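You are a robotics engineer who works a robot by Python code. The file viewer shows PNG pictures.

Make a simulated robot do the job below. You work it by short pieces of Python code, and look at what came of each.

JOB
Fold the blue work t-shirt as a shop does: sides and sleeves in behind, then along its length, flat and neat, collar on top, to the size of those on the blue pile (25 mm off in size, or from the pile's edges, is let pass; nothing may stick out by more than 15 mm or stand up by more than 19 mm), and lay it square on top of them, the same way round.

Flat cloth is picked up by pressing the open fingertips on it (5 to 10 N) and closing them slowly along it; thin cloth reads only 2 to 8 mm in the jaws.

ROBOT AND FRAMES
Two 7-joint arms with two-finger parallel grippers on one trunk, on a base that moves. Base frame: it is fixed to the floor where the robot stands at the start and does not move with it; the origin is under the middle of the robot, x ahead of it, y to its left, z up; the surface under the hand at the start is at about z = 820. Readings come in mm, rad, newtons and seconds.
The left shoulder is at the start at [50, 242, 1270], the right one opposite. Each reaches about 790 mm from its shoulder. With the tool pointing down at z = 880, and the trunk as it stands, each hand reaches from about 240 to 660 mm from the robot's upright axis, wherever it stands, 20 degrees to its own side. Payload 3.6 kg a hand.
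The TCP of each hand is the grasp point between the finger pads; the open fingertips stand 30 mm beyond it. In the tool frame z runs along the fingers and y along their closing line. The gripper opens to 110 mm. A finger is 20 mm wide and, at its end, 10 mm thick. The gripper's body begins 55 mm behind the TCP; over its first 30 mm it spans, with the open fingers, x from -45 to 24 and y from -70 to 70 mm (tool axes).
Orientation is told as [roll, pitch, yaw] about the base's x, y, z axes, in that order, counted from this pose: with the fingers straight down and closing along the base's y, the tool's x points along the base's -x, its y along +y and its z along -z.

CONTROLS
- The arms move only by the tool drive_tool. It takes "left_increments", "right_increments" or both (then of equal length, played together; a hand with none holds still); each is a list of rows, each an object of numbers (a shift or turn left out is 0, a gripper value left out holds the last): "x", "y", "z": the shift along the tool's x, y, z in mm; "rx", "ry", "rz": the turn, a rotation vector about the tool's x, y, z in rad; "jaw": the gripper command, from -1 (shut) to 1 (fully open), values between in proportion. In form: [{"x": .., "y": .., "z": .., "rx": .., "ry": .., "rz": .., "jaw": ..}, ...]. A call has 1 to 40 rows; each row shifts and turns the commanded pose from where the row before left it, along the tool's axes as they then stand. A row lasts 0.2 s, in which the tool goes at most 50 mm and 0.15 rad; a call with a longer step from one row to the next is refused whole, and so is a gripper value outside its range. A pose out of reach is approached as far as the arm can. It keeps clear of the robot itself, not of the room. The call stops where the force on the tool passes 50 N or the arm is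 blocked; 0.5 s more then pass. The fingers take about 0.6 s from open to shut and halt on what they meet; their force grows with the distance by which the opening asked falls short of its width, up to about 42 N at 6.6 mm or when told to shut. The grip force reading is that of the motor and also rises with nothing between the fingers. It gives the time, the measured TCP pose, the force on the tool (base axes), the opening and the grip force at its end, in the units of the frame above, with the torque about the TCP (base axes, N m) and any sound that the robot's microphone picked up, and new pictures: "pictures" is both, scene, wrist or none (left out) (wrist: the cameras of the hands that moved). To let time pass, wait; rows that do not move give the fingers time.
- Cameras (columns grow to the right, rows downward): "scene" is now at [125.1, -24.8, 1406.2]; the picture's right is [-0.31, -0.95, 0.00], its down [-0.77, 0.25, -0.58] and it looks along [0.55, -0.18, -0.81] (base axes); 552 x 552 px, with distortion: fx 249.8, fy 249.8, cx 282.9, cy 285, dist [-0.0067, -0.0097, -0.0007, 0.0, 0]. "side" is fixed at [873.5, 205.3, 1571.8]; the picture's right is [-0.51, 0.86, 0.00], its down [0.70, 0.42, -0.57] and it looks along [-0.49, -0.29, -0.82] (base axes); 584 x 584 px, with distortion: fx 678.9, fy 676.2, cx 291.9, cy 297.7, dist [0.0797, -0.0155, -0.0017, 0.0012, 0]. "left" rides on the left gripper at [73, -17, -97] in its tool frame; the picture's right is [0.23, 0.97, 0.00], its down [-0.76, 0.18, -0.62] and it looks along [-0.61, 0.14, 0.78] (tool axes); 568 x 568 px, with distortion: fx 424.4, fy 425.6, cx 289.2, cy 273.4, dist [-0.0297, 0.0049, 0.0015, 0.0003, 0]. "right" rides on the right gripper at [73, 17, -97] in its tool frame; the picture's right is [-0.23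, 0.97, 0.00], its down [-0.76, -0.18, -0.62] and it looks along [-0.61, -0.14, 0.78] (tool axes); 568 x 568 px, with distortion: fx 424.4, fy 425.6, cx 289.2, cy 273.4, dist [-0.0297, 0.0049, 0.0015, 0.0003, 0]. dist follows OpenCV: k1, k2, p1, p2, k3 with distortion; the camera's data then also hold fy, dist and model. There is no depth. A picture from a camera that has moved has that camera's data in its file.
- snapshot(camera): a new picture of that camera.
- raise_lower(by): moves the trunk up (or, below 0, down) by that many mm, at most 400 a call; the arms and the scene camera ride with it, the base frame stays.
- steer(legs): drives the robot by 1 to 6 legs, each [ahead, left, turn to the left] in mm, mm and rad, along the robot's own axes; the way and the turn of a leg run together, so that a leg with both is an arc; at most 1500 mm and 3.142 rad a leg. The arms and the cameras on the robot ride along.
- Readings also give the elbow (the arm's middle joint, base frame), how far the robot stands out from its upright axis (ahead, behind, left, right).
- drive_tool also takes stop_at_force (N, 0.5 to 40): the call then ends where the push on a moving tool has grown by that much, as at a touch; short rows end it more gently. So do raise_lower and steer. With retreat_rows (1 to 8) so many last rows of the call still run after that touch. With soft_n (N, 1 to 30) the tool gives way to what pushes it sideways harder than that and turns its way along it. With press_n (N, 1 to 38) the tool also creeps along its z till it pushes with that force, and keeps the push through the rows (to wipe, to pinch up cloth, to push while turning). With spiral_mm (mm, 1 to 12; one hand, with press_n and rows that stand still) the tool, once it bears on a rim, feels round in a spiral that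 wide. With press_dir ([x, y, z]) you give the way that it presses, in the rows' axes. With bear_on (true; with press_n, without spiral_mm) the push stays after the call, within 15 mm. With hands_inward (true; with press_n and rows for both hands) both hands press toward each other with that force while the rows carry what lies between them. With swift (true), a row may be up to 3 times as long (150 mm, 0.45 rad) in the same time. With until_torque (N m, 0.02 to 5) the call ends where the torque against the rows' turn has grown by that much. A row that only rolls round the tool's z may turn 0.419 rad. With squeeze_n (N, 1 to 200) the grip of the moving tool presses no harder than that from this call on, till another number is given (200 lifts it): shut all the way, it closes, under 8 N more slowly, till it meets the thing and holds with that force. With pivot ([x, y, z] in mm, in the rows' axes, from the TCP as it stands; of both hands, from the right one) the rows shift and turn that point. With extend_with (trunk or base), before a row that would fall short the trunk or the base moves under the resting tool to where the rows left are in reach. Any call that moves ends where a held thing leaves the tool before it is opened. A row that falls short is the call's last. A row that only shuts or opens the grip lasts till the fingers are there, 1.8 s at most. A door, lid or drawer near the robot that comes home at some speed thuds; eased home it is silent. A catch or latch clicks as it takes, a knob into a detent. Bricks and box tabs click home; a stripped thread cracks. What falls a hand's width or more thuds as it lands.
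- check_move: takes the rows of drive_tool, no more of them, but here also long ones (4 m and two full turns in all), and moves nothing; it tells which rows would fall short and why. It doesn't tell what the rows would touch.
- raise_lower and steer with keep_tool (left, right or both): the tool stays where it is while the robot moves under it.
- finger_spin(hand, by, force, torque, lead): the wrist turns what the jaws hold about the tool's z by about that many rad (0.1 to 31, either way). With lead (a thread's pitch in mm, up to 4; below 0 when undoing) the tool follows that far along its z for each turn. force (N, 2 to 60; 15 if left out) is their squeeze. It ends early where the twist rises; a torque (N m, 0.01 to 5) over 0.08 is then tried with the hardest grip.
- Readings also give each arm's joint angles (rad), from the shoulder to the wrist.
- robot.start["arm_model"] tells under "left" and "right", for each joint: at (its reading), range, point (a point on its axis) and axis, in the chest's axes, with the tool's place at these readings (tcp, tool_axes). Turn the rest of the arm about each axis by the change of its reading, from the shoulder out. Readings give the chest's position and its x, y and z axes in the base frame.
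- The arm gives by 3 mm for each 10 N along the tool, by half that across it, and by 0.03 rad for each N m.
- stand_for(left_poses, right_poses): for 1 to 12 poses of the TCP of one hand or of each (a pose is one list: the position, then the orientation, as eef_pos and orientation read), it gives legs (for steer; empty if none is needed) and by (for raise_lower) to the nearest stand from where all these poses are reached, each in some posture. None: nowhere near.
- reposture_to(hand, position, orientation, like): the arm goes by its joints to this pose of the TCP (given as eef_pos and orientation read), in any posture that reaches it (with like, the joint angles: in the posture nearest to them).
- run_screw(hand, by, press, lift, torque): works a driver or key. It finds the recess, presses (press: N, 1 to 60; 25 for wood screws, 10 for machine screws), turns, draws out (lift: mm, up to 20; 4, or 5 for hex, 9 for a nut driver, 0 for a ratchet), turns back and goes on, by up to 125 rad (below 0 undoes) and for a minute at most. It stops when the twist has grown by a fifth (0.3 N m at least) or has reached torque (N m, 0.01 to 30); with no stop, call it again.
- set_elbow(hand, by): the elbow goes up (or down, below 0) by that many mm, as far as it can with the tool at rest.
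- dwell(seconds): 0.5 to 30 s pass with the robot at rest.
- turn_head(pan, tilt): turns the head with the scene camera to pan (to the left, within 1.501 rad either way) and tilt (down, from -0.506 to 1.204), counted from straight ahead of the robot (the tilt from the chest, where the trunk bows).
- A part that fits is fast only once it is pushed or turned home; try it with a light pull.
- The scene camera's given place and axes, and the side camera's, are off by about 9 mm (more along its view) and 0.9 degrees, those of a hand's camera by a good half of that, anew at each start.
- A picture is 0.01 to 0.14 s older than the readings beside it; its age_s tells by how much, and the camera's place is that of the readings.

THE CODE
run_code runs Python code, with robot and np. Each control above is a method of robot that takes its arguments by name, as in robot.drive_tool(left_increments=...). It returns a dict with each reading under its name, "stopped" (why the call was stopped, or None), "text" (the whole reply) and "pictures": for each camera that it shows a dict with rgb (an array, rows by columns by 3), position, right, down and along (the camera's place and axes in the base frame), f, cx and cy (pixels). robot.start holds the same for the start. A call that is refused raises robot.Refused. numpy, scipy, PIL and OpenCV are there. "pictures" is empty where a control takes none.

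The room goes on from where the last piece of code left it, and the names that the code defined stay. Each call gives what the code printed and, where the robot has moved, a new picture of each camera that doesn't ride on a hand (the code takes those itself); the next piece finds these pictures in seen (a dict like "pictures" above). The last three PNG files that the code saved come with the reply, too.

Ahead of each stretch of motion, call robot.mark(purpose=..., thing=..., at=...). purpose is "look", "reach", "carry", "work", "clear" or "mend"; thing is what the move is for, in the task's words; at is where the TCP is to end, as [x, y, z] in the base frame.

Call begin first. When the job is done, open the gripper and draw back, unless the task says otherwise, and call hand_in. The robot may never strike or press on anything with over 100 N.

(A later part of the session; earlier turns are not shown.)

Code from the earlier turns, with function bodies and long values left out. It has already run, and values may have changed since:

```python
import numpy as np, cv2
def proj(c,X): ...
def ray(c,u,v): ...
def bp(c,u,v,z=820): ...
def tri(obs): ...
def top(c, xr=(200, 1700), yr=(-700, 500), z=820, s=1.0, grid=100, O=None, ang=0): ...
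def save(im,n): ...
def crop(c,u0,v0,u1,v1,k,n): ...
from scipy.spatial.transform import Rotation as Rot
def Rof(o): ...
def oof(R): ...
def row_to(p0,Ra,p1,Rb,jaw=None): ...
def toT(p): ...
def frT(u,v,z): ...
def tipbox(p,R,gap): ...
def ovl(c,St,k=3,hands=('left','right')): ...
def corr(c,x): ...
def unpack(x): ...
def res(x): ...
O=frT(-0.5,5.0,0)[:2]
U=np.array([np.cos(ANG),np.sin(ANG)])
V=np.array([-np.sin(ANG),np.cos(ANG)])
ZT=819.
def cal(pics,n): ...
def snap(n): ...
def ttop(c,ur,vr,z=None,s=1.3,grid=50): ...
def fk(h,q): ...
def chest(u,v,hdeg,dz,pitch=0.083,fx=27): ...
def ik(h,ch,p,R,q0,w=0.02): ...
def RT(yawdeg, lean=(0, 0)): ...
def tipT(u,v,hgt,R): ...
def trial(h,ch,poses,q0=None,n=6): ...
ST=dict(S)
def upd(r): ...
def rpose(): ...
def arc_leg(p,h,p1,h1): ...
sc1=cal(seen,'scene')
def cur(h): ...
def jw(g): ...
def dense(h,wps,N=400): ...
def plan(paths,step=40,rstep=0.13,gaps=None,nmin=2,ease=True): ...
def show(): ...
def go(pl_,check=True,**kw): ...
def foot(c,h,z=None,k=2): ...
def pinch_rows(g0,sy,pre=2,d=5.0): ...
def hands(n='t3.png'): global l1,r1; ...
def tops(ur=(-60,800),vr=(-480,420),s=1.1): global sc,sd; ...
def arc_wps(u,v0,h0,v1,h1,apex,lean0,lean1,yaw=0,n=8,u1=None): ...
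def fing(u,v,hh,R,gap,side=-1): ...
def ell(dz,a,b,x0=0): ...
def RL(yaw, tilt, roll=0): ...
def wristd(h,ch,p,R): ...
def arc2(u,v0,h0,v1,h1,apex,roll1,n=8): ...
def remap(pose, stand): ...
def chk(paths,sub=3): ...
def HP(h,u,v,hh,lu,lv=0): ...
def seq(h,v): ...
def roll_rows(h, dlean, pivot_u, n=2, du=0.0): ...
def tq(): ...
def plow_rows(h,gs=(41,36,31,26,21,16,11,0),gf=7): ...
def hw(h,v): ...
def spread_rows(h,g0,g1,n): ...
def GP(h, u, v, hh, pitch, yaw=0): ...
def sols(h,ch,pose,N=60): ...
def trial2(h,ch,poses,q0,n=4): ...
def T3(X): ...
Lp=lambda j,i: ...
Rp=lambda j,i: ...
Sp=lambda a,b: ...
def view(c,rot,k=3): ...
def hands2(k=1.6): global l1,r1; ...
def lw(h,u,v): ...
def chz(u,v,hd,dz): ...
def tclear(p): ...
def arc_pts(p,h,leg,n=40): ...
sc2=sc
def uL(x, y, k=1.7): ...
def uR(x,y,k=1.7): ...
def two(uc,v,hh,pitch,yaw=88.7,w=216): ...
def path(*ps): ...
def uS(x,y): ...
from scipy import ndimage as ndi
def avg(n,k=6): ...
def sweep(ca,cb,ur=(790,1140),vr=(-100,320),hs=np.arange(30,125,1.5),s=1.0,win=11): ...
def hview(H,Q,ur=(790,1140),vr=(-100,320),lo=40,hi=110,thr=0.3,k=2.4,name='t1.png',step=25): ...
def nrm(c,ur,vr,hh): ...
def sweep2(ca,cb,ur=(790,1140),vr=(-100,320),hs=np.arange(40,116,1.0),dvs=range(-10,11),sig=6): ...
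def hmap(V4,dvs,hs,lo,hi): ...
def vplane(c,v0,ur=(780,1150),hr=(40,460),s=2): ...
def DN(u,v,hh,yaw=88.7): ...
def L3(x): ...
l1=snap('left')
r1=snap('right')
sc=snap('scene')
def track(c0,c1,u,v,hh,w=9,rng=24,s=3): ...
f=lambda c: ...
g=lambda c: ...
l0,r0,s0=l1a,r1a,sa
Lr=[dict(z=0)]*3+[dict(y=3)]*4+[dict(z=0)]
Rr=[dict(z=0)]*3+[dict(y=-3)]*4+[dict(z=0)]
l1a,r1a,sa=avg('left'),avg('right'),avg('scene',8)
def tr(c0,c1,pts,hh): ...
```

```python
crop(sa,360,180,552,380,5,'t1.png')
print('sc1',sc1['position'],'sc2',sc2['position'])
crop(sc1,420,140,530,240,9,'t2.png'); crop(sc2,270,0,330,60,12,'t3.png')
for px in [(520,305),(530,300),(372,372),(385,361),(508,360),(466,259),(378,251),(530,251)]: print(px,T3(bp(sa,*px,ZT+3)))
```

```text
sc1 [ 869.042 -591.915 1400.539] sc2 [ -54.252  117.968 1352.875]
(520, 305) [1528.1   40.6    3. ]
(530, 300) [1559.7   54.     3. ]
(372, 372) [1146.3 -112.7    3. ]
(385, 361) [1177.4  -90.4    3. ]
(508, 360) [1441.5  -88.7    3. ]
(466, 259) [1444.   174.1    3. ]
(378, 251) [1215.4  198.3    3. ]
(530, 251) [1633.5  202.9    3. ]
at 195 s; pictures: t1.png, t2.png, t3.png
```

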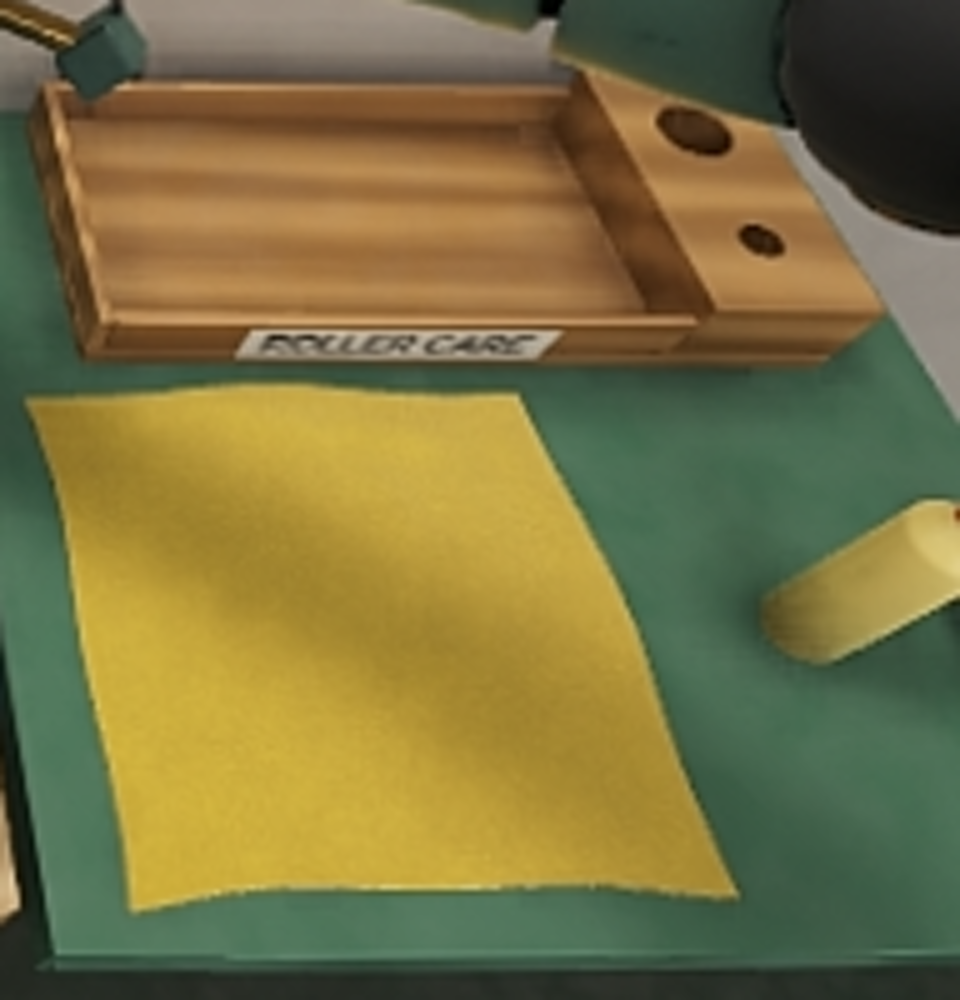

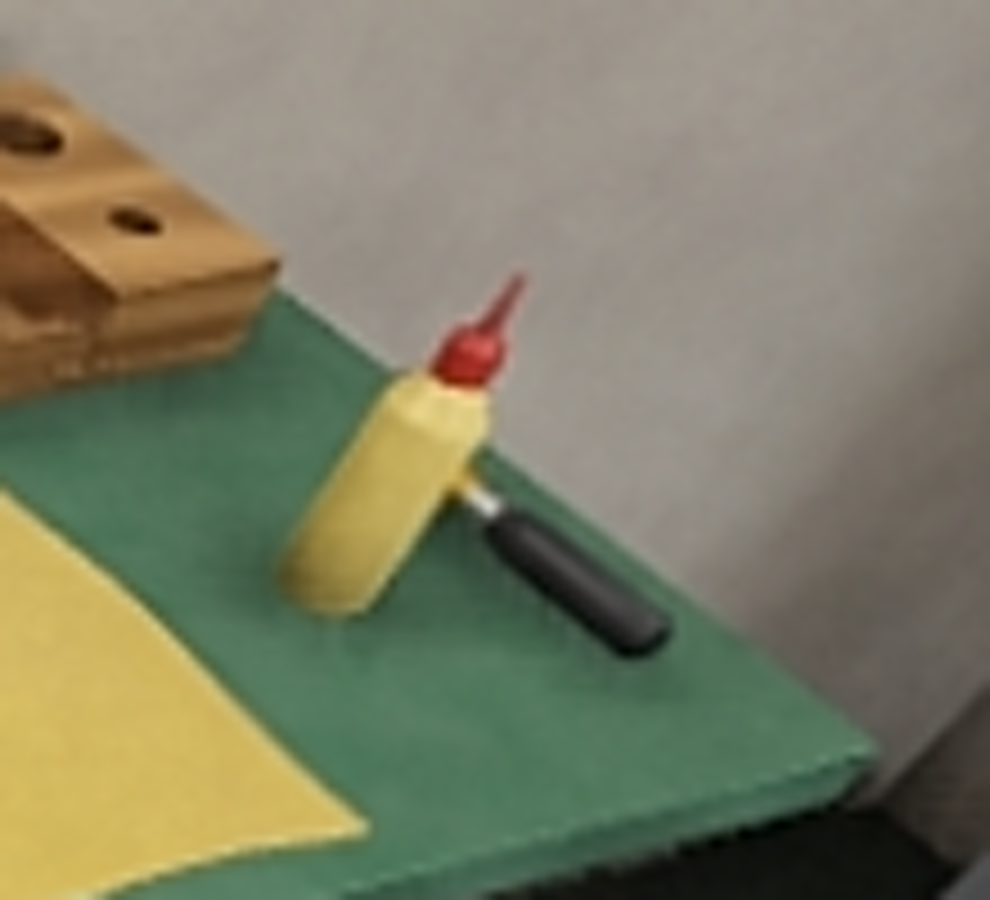

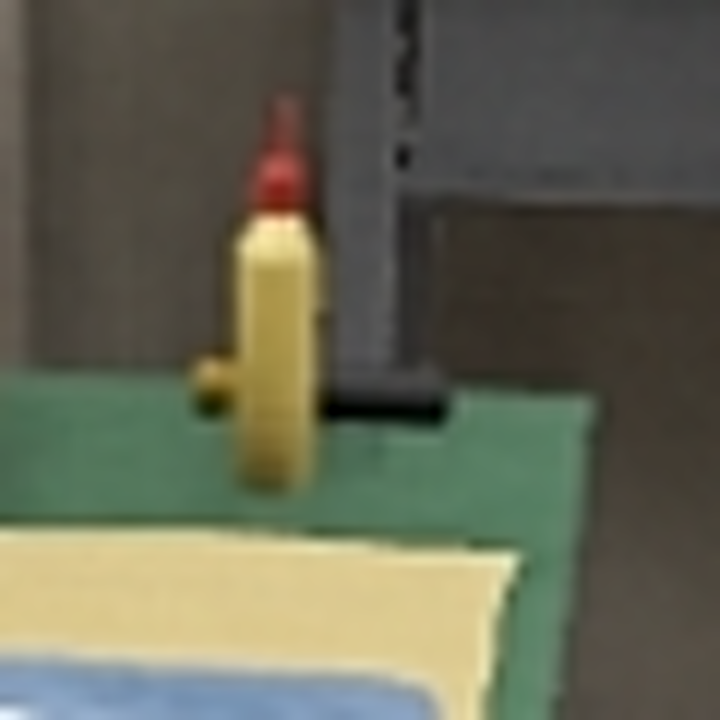

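```python
def SP(h,u,v,hh,tau=25,al=0,psi=-1.3):
    s=1 if h=='left' else -1
    R=Rot.from_euler('z',np.radians(psi)).as_matrix()@RT(0 if s>0 else 180,(s*(90-tau),0))@Rot.from_euler('z',np.radians(-s*al)).as_matrix()
    return (tipT(u,v,hh,R),R)
P=dict(left=[SP('left',866,209,100,90),SP('left',825,120,140,68),SP('left',783,10,115,38),SP('left',775,-28,82,25)],
       right=[SP('right',1067,204,100,90),SP('right',1105,110,145,68),SP('right',1143,0,120,38),SP('right',1150,-35,86,25)])
pl=plan(P,step=40,gaps=dict(left=50,right=50))
print(len(pl['left_increments']),robot.check_move(**pl)['text'])
P2={h:P[h]+[SP(h,u,-40,75,25,0),SP(h,u,-40,75,25,50),SP(h,u,-60,72,25,100)] for h,u in(('left',850),('right',1075))}
print(chk(P2))
ch=(np.array(ST['chest position']),np.array(ST['chest axes']).T)
for h in P2: trial(h,ch,P2[h],q0=ST[h+'_joint angles'])
```

```text
12 every row is in reach
every row is in reach
left [866. 209.] 949 q [ 1.38  0.27 -1.37  1.18  1.88 -1.91 -0.11] err 0.0 0.0 elbow [663.   2.] 1147
left [814. 120.] 987 q [ 1.22  0.75 -1.17  1.79  2.01 -1.69 -0.15] err 0.0 0.0 elbow [528. -70.] 1131
left [759.  11.] 952 q [ 0.62  1.2  -0.88  2.03  2.26 -1.1  -0.91] err 0.0 0.0 elbow [ 440. -215.] 1122
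left [748. -27.] 914 q [ 0.31  1.21 -0.79  1.94  2.57 -1.03 -1.41] err 0.0 0.0 elbow [ 437. -250.] 1109
left [823. -39.] 907 q [ 0.38  1.08 -0.91  2.05  2.26 -0.85 -1.22] err 0.0 0.0 elbow [ 459. -234.] 1074
left [823. -39.] 907 q [ 0.53  1.12 -1.09  2.05  2.33 -0.76 -0.44] err 0.0 0.0 elbow [ 453. -220.] 1091
left [823. -59.] 904 q [ 0.64  1.18 -1.29  2.1   2.39 -0.64  0.31] err 0.0 0.0 elbow [ 445. -216.] 1110
right [1067.  204.] 949 q [ 1.59  0.33 -1.75  1.25  2.04 -1.62 -0.12] err 0.0 0.0 elbow [1277.   15.] 1201
right [1116.  110.] 992 q [ 1.54  0.85 -1.6   1.88  2.03 -1.35 -0.18] err 0.0 0.0 elbow [1420.  -62.] 1199
right [1167.   -1.] 957 q [ 1.09  1.34 -1.48  2.13  2.31 -0.8  -1.05] err 0.0 0.0 elbow [1502. -200.] 1178
right [1177.  -36.] 918 q [ 0.79  1.36 -1.42  2.02  2.79 -0.76 -1.71] err 0.0 0.0 elbow [1504. -222.] 1160
right [1102.  -41.] 907 q [ 0.86  1.19 -1.53  2.09  2.51 -0.51 -1.56] err 0.0 0.0 elbow [1484. -187.] 1127
right [1102.  -41.] 907 q [ 1.05  1.18 -1.76  2.09  2.67 -0.45 -0.86] err 0.0 0.0 elbow [1483. -172.] 1142
right [1102.  -61.] 904 q [ 1.18  1.19 -1.97  2.14  2.85 -0.37 -0.22] err 0.0 0.0 elbow [1485. -167.] 1154
at 195 s; pictures: scene, side
```

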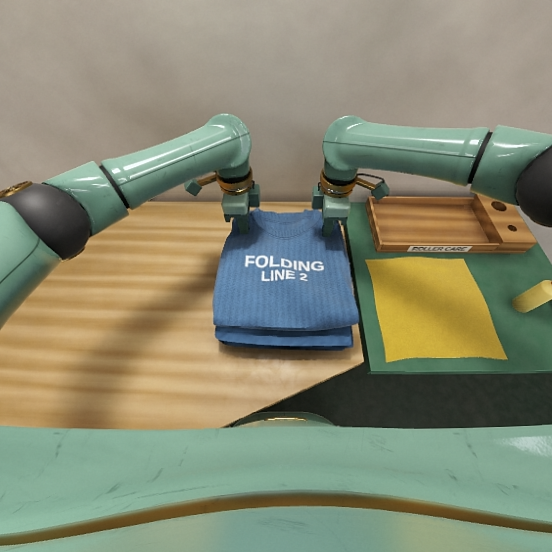

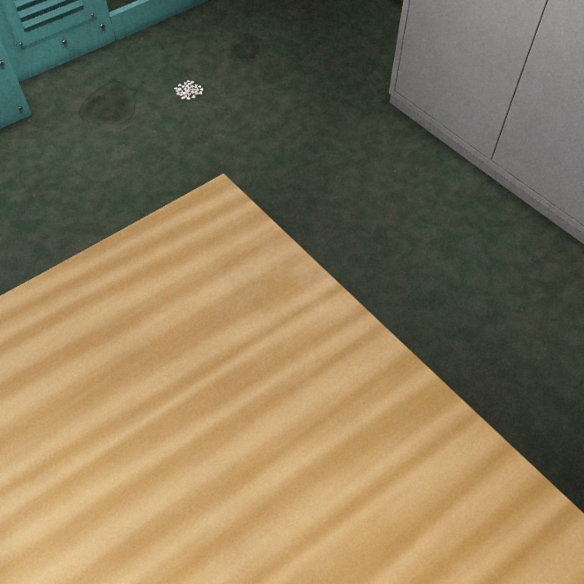

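```python
robot.mark(purpose='reach',thing='fold corners of the blue work t-shirt',at=L3(P['left'][-1][0]))
r=go(pl)
l1a,r1a,sa=avg('left'),avg('right'),avg('scene',6)
f=lambda c:cv2.resize(np.clip((c['rgb']/255.)**0.7*255,0,255).astype(np.uint8),None,fx=1.7,fy=1.7,interpolation=cv2.INTER_CUBIC)
save(np.hstack([np.rot90(f(l1a),2),np.rot90(f(r1a),2)]).copy(),'t1.png')
save(ttop(sa,(790,1140),(-100,320),z=ZT+75,s=2.2,grid=25),'t2.png')
```

```text
left tip [774.7 -24.5] h 75.5 F [-1.7, -0.2, 0.5] gap 50.4 grip 0.1 q [ 0.3   1.21 -0.79  1.93  2.57 -1.01 -1.43] elb [ 438. -248.] 1107.1
right tip [1151.2  -30.6] h 79.0 F [-1.2, -1.6, -1.3] gap 49.7 grip 0.0 q [ 0.73  1.34 -1.36  2.    2.78 -0.77 -1.72] elb [1504. -220.] 1153.7
stopped None t 197.3
["left joints allow a turn about the tool's z of: [2.793, -4.712]", "right joints allow a turn about the tool's z of: [4.712, -1.396]"]
at 197 s; pictures: scene, side, t1.png, t2.png
```

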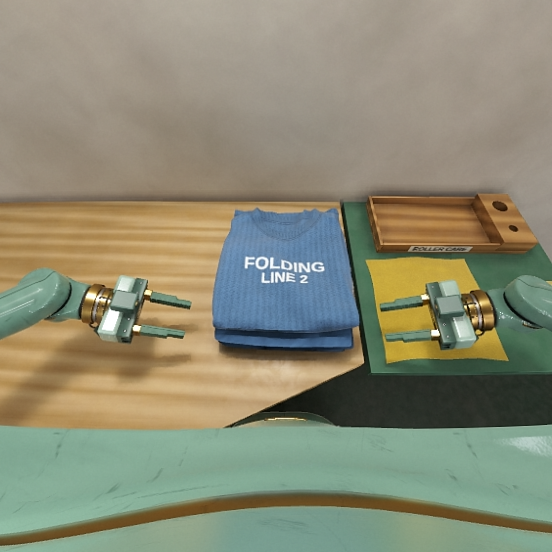

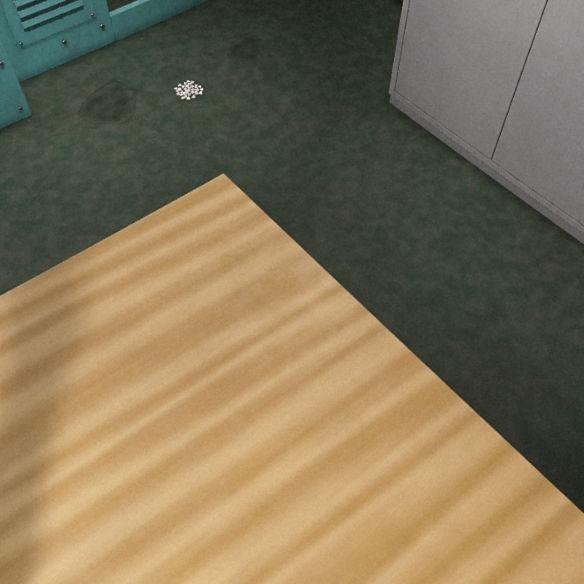

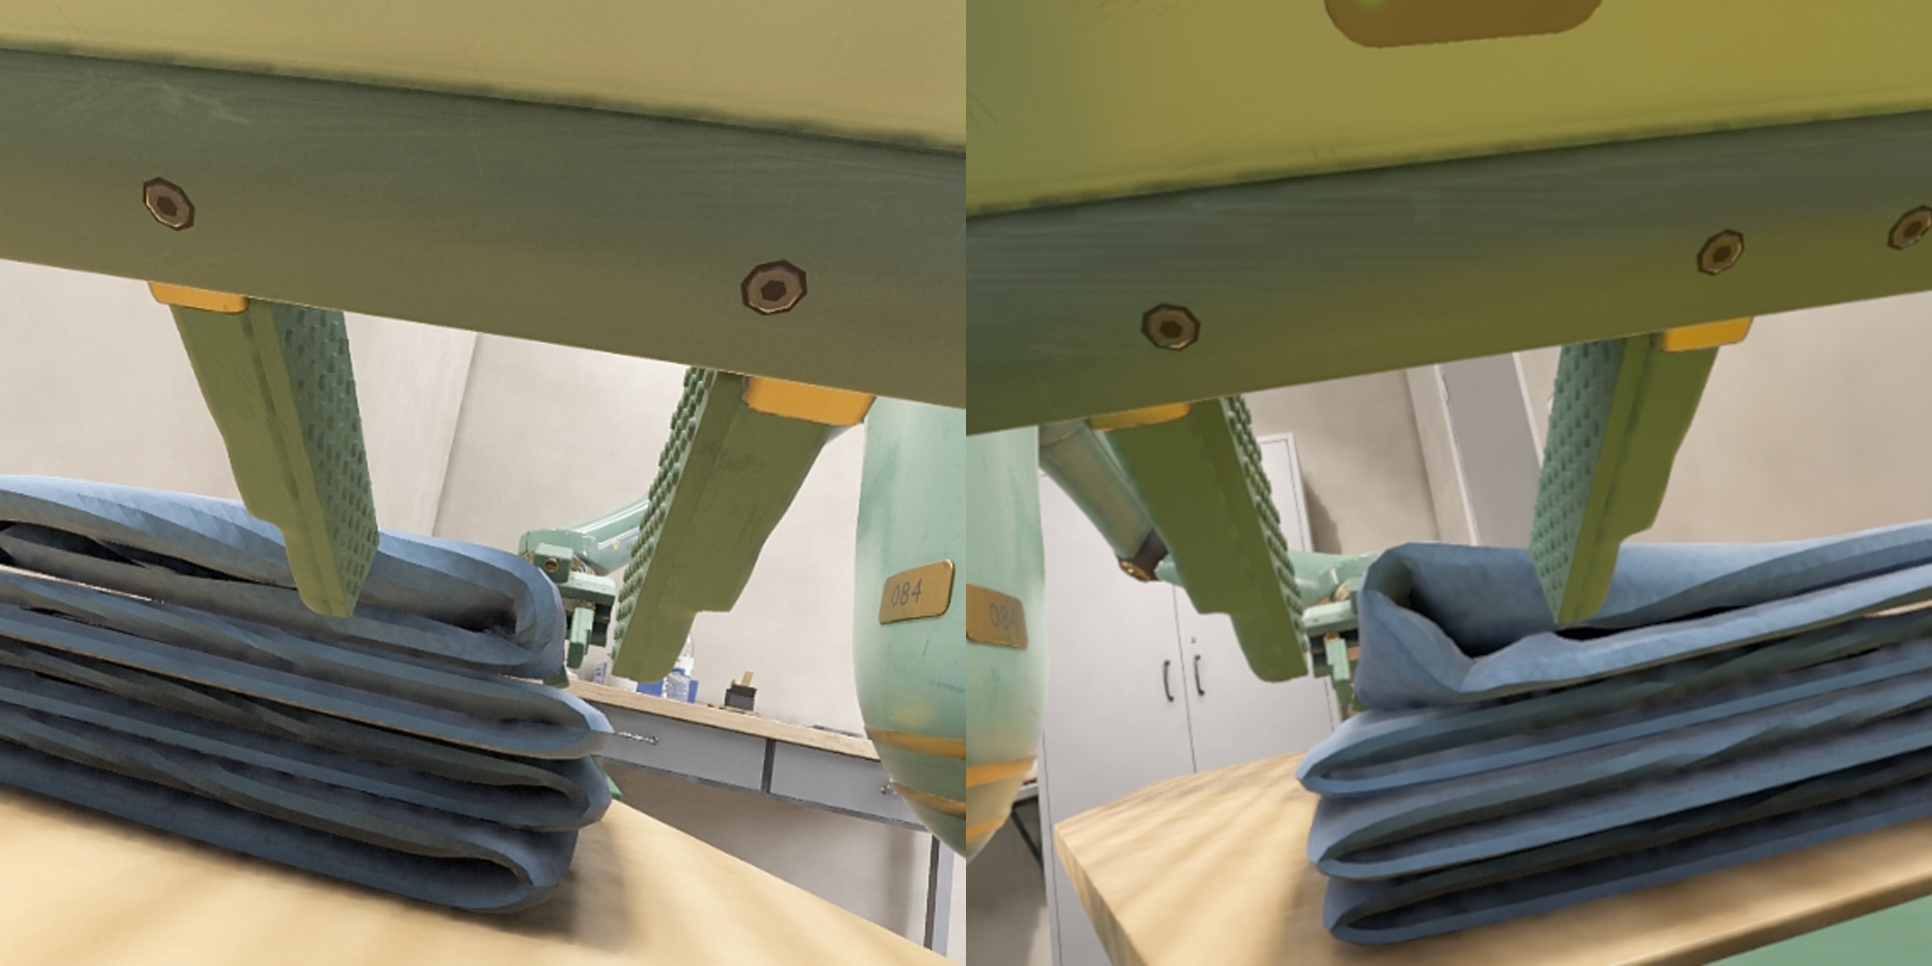

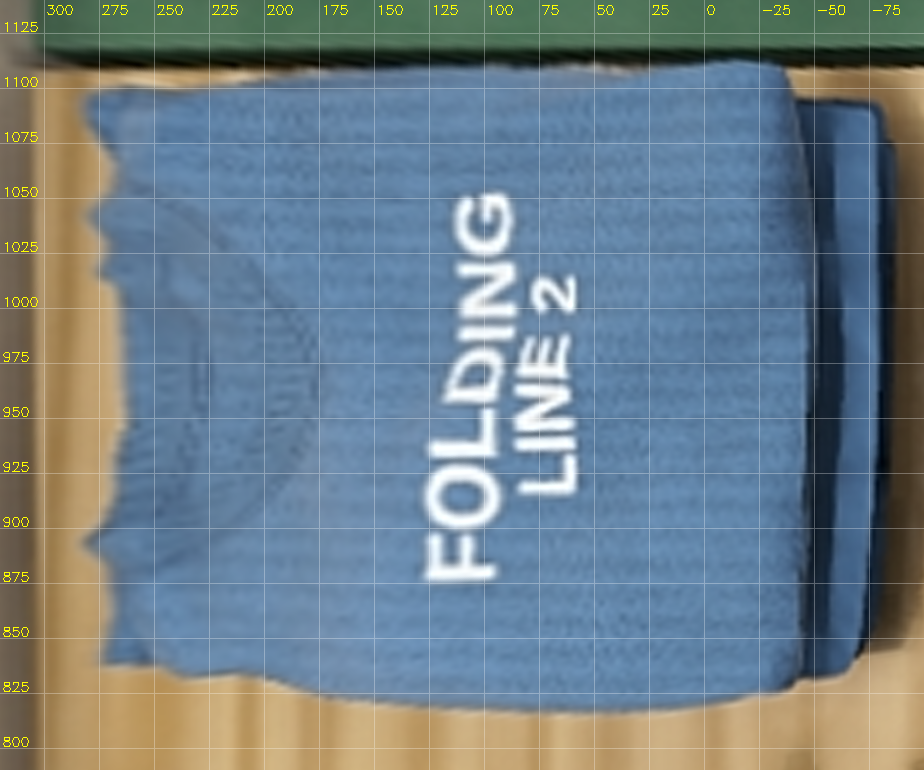

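```python
def uplane(c,u0,vr=(-100,100),hr=(-5,125),s=7,grid=10,gam=0.6):
    vs=np.arange(vr[1],vr[0],-1/s); hh=np.arange(hr[1],hr[0],-1/s); Vg,Hg=np.meshgrid(vs,hh)
    X=np.stack([O[0]+u0*U[0]+Vg*V[0],O[1]+u0*U[1]+Vg*V[1],ZT+Hg],-1)
    uv=np.nan_to_num(proj(c,X),nan=-10).astype(np.float32)
    im=cv2.remap(np.ascontiguousarray(c['rgb']),uv[...,0],uv[...,1],cv2.INTER_CUBIC)
    im=np.clip((im/255.)**gam*255,0,255).astype(np.uint8); ov=im.copy()
    for h_ in range(int(np.ceil(hr[0]/grid))*grid,hr[1],grid):
        r_=int((hr[1]-h_)*s); cv2.line(ov,(0,r_),(im.shape[1],r_),(255,255,255),1)
    for v_ in range(int(np.ceil(vr[0]/grid))*grid,vr[1],grid):
        q=int((vr[1]-v_)*s); cv2.line(ov,(q,0),(q,im.shape[0]),(255,255,255),1)
    im=cv2.addWeighted(im,0.8,ov,0.2,0)
    for h_ in range(int(np.ceil(hr[0]/grid))*grid,hr[1],grid): cv2.putText(im,str(h_),(2,int((hr[1]-h_)*s)-2),0,0.5,(255,255,0),1)
    for v_ in range(int(np.ceil(vr[0]/grid))*grid,vr[1],grid): cv2.putText(im,str(v_),(int((vr[1]-v_)*s)+2,14),0,0.5,(255,0,0),1)
    return im
print(T3(l1a['position']),T3(r1a['position']))
save(np.vstack([uplane(l1a,824,(-90,130),(-5,110)),uplane(r1a,1103,(-90,130),(-5,110))]),'t1.png')
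sl,sr=l1a,r1a
```

```text
[629.5 -37.1  62. ] [1300.   -48.2   66.5]
at 197 s; pictures: t1.png
```

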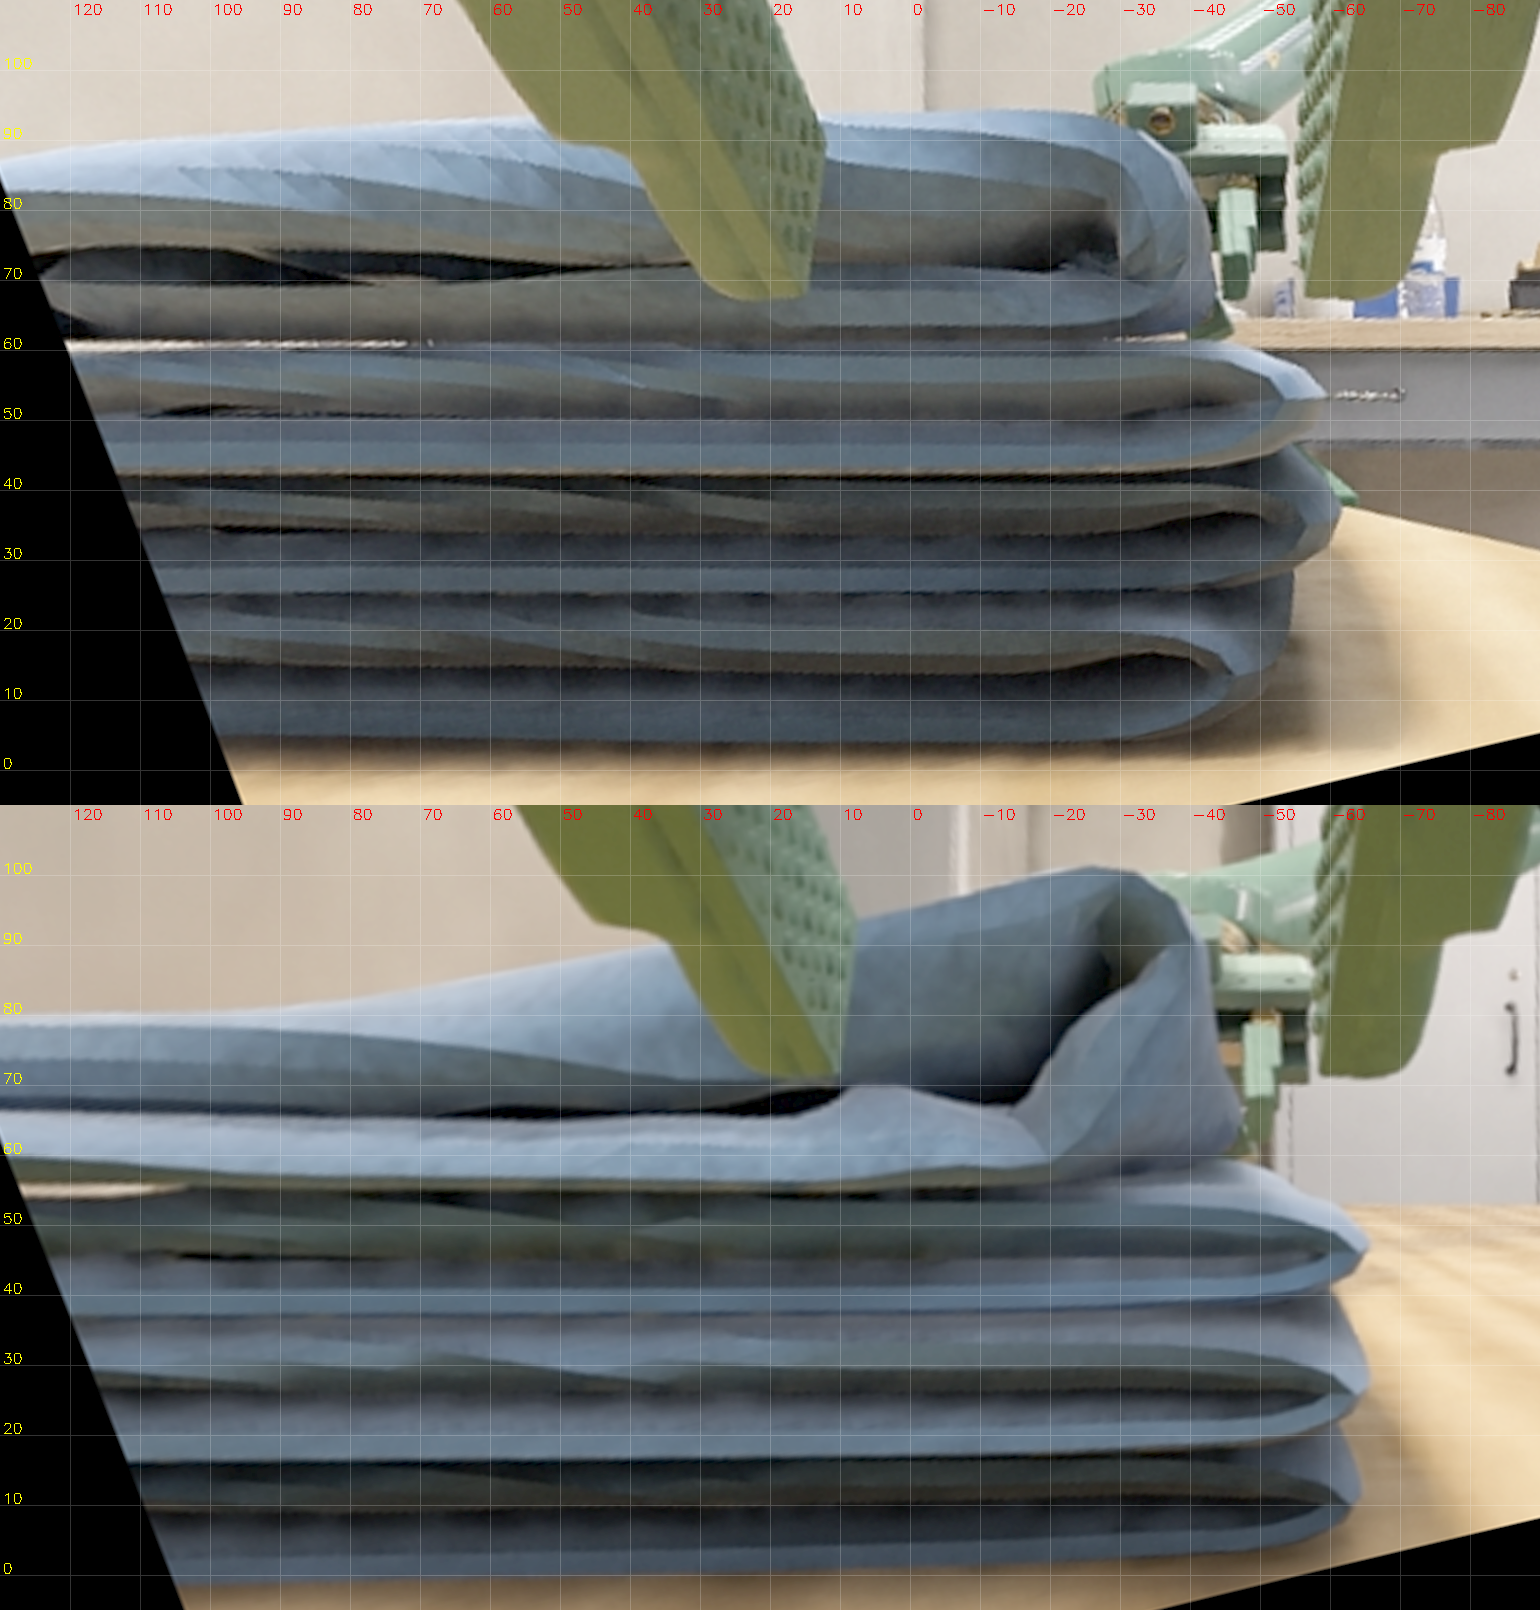

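```python
def PAD(h,u,v,hh,tau=8,gap=90,psi=-1.3,al=90):
    p,R=SP(h,u,v,hh,tau,al,psi); n=R[:,1]*np.sign(R[2,1])
    return (p+n*(gap/2+10),R)
P=dict(left=[SP('left',790,-26,125,20,35),PAD('left',845,-27,118,11,al=75),PAD('left',890,-28,106)],
       right=[SP('right',1138,-31,130,20,35),PAD('right',1083,-31,122,11,al=75),PAD('right',1038,-32,110)])
pl=plan(P,step=35,gaps=dict(left=90,right=90))
print(len(pl['left_increments']),robot.check_move(**pl)['text'])
print(chk({h:P[h]+[PAD(h,u,-14,62),PAD(h,u,-50,62)] for h,u in(('left',890),('right',1038))}))
for h in P:
    for p,R in P[h]: print(h,T3(p),'cam',T3(p+R@np.array([90,0,-105])),'body',T3(p+R@np.array([0,70,-55]))[2],T3(p+R@np.array([0,-70,-55]))[2])
```

```text
15 every row is in reach
every row is in reach
left [761.8 -25.4 135.3] cam [636.8 -74.2 101.9] body 116.3 191.8
left [825.4 -40.8 175.9] cam [ 715.9 -125.3  173. ] body 120.0 252.7
left [868.  -27.5 164.6] cam [ 762.  -115.1  179.3] body 103.0 241.6
right [1166.2  -31.6  140.3] cam [1288.9  -86.1  106.9] body 196.8 121.3
right [1102.   -45.7  179.9] cam [1207.5 -135.   177. ] body 256.7 124.0
right [1060.   -32.5  168.6] cam [1162.  -124.8  183.3] body 245.6 107.0
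at 197 s; pictures: scene, side
```

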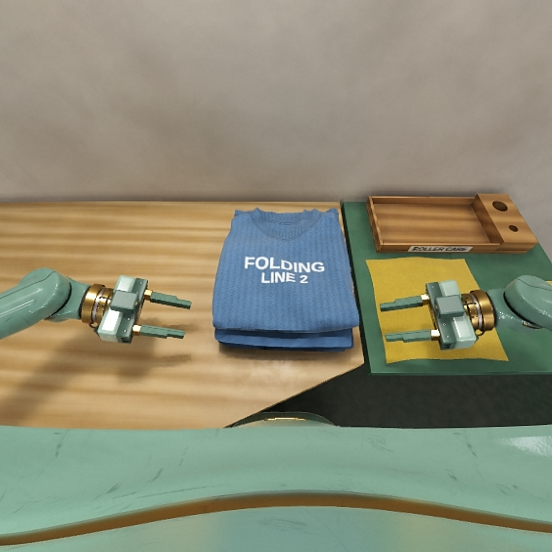

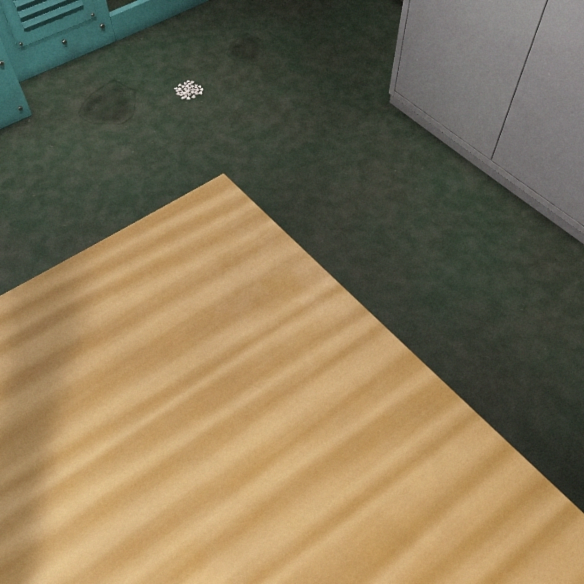

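```python
robot.mark(purpose='reach',thing='fold of the blue work t-shirt',at=L3(P['left'][-1][0]))
r=go(pl)
def padpos(h):
    p,R=cur(h); n=R[:,1]*np.sign(R[2,1]); return T3(p+30*R[:,2]-n*(ST[h+'_finger_gap']/2+10))
def pview(name='t1.png',k=1.7):
    global l1,r1
    l1,r1=avg('left',3),avg('right',3)
    f=lambda c:cv2.resize(np.clip((c['rgb']/255.)**0.7*255,0,255).astype(np.uint8),None,fx=k,fy=k,interpolation=cv2.INTER_CUBIC)
    save(np.hstack([np.rot90(f(l1),1),np.rot90(f(r1),-1)]).copy(),name)
print(padpos('left'),padpos('right')); pview()
sa=avg('scene',4); save(ttop(sa,(790,1140),(-100,320),z=ZT+80,s=2.2,grid=25),'t2.png')
```

```text
left tip [897.8 -28.7] h 160.6 F [-2.0, -0.7, 0.8] gap 90.5 grip 0.0 q [ 0.54  1.05 -1.02  2.11  2.63 -0.74  0.11] elb [ 464. -205.] 1075.0
right tip [1031.   -31.6] h 164.4 F [-0.8, -1.5, -1.5] gap 89.5 grip 0.0 q [ 0.5   1.1  -1.03  2.17  2.63 -0.63  0.05] elb [1472. -205.] 1086.0
stopped None t 200.8
["left joints allow a turn about the tool's z of: [4.189, -3.142]", "right joints allow a turn about the tool's z of: [3.142, -4.189]"]
[890.1 -28.6 105.9] [1038.8  -32.   110.2]
at 201 s; pictures: scene, side, t1.png, t2.png
```

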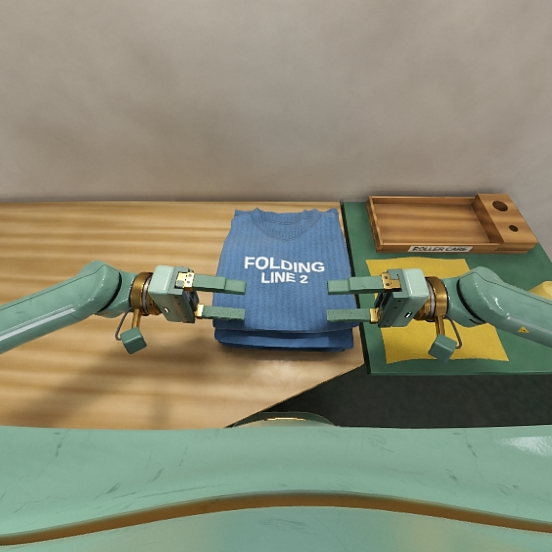

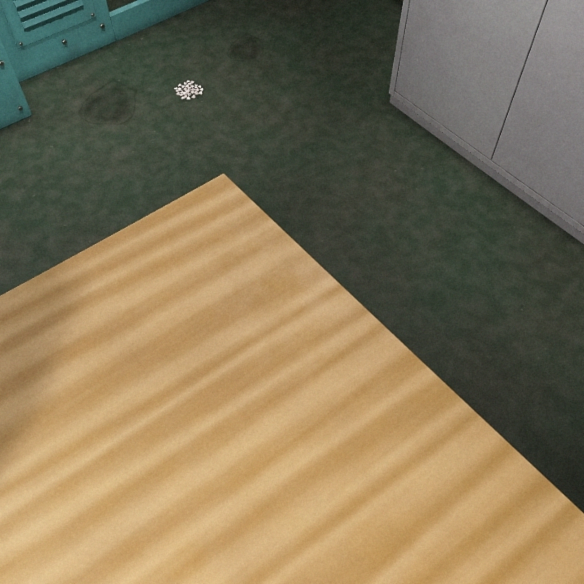

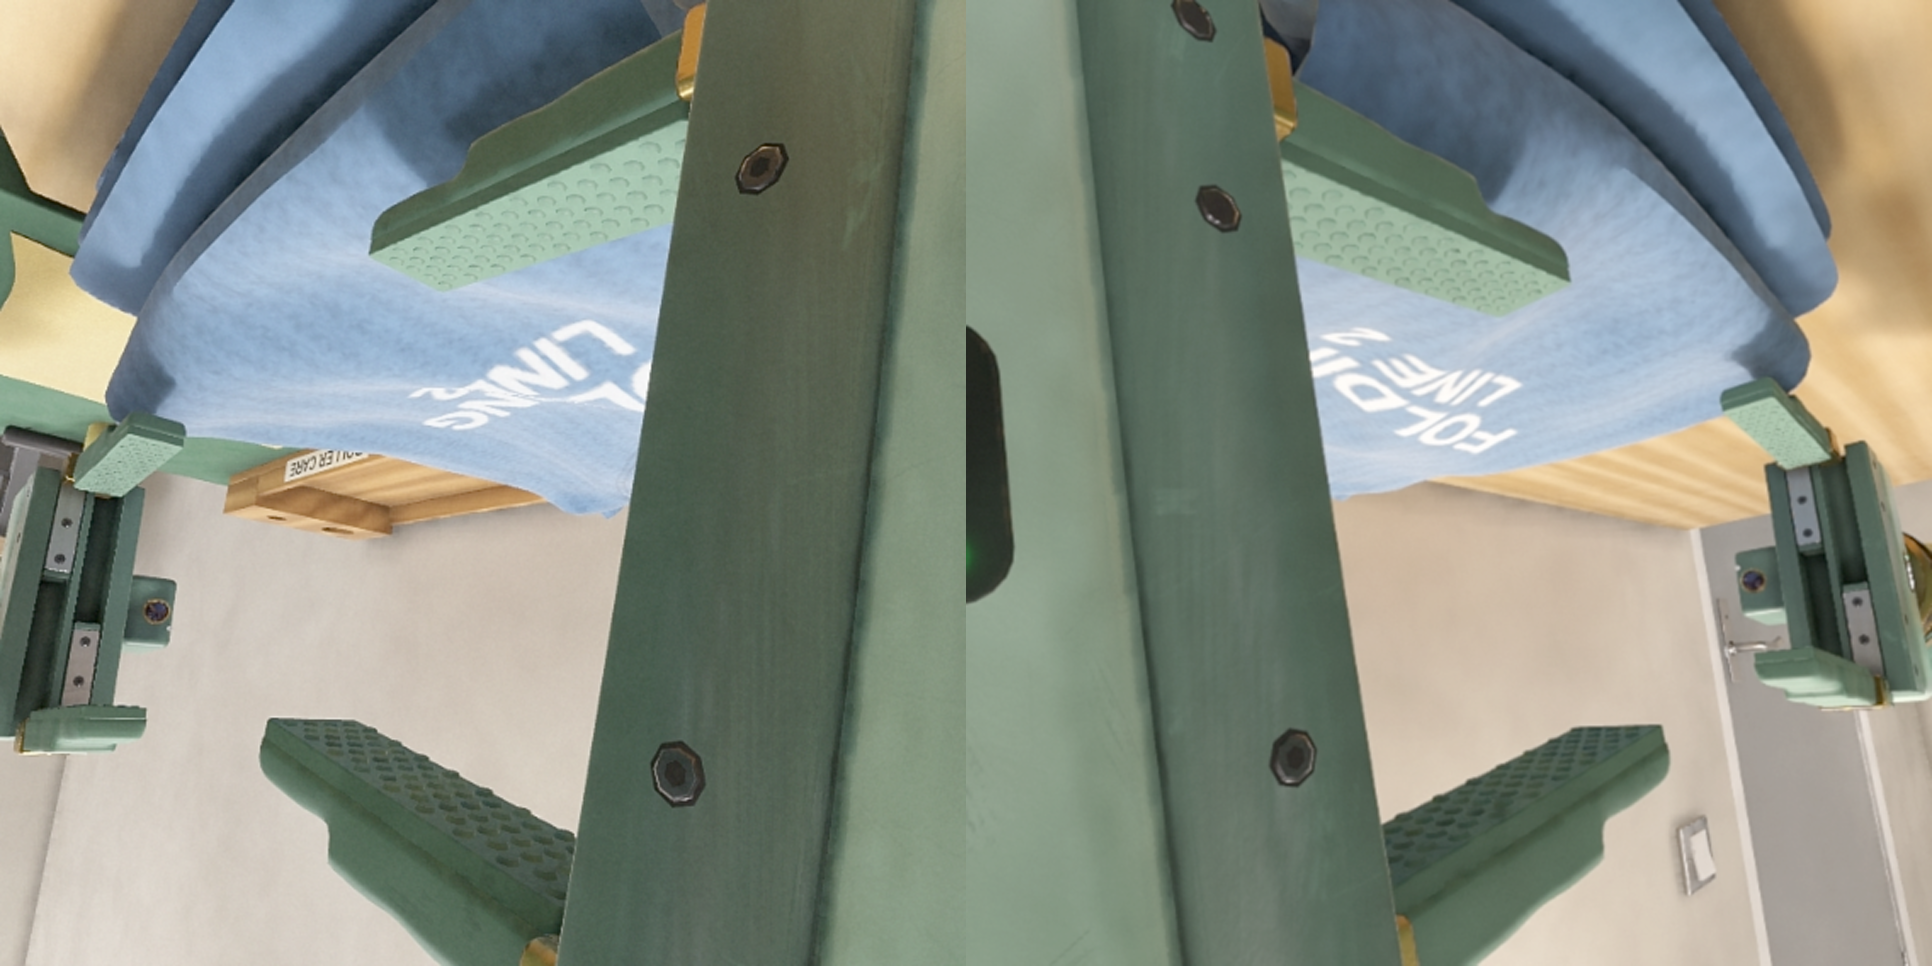

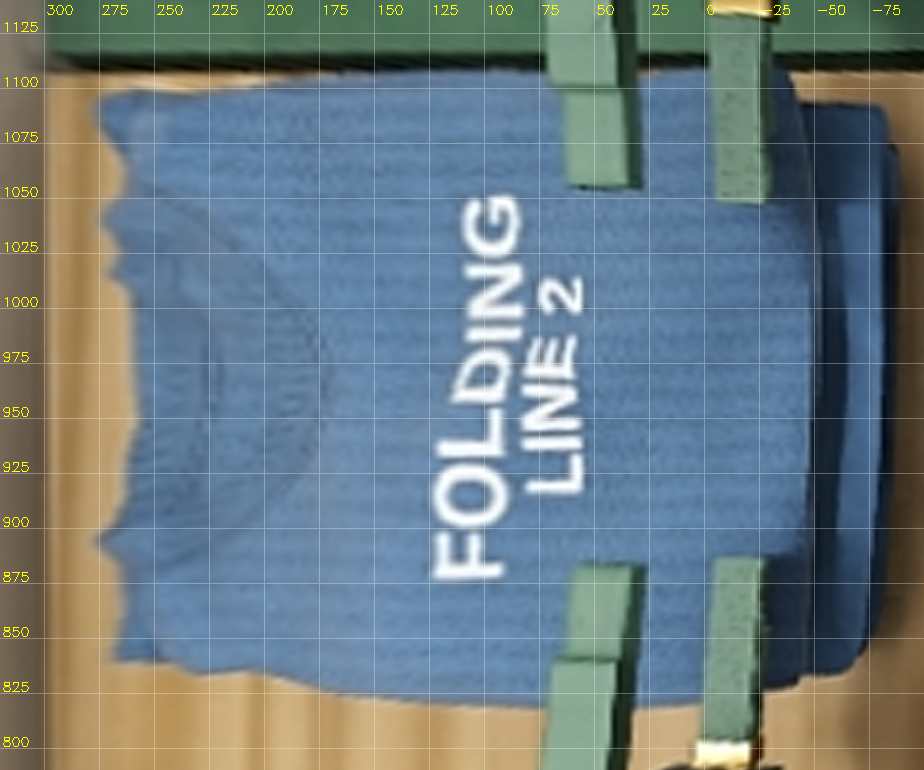

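```python
def pview(name='t1.png',k=1.7):
    global l1,r1
    l1,r1=avg('left',3),avg('right',3)
    f=lambda c:cv2.resize(np.clip((c['rgb']/255.)**0.7*255,0,255).astype(np.uint8),None,fx=k,fy=k,interpolation=cv2.INTER_CUBIC)
    save(np.hstack([np.rot90(f(l1),-1),np.rot90(f(r1),1)]).copy(),name)
P=dict(left=[PAD('left',890,v,hh) for v,hh in [(-28,93),(-23,85),(-17,77),(-13,70)]],right=[PAD('right',1038,v,hh) for v,hh in [(-32,99),(-25,90),(-18,79),(-13,70)]])
robot.mark(purpose='work',thing='press the fold of the blue work t-shirt flat',at=L3(P['left'][-1][0]))
s0=sa
r=go(plan(P,step=6,ease=False))
print(padpos('left'),padpos('right')); pview()
sa=avg('scene',4); save(np.hstack([ttop(c,(790,1140),(-100,320),z=ZT+72,s=2.2,grid=25) for c in (s0,sa)]),'t2.png')
```

```text
left tip [897.9 -14.5] h 126.2 F [-3.3, -3.0, 7.4] gap 89.5 grip 0.1 q [ 0.47  0.95 -0.96  1.96  2.62 -0.85  0.1 ] elb [ 482. -207.] 1049.1
right tip [1029.9  -13.8] h 124.9 F [-1.3, -1.9, 2.0] gap 89.3 grip 0.1 q [ 0.38  0.97 -0.91  2.    2.59 -0.76  0.06] elb [1450. -212.] 1047.8
stopped None t 203.0
["left joints allow a turn about the tool's z of: [4.014, -3.142]", "right joints allow a turn about the tool's z of: [3.142, -4.014]"]
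[890.3 -14.4  72. ] [1037.1  -14.3   70.8]
at 203 s; pictures: scene, side, t1.png, t2.png
```

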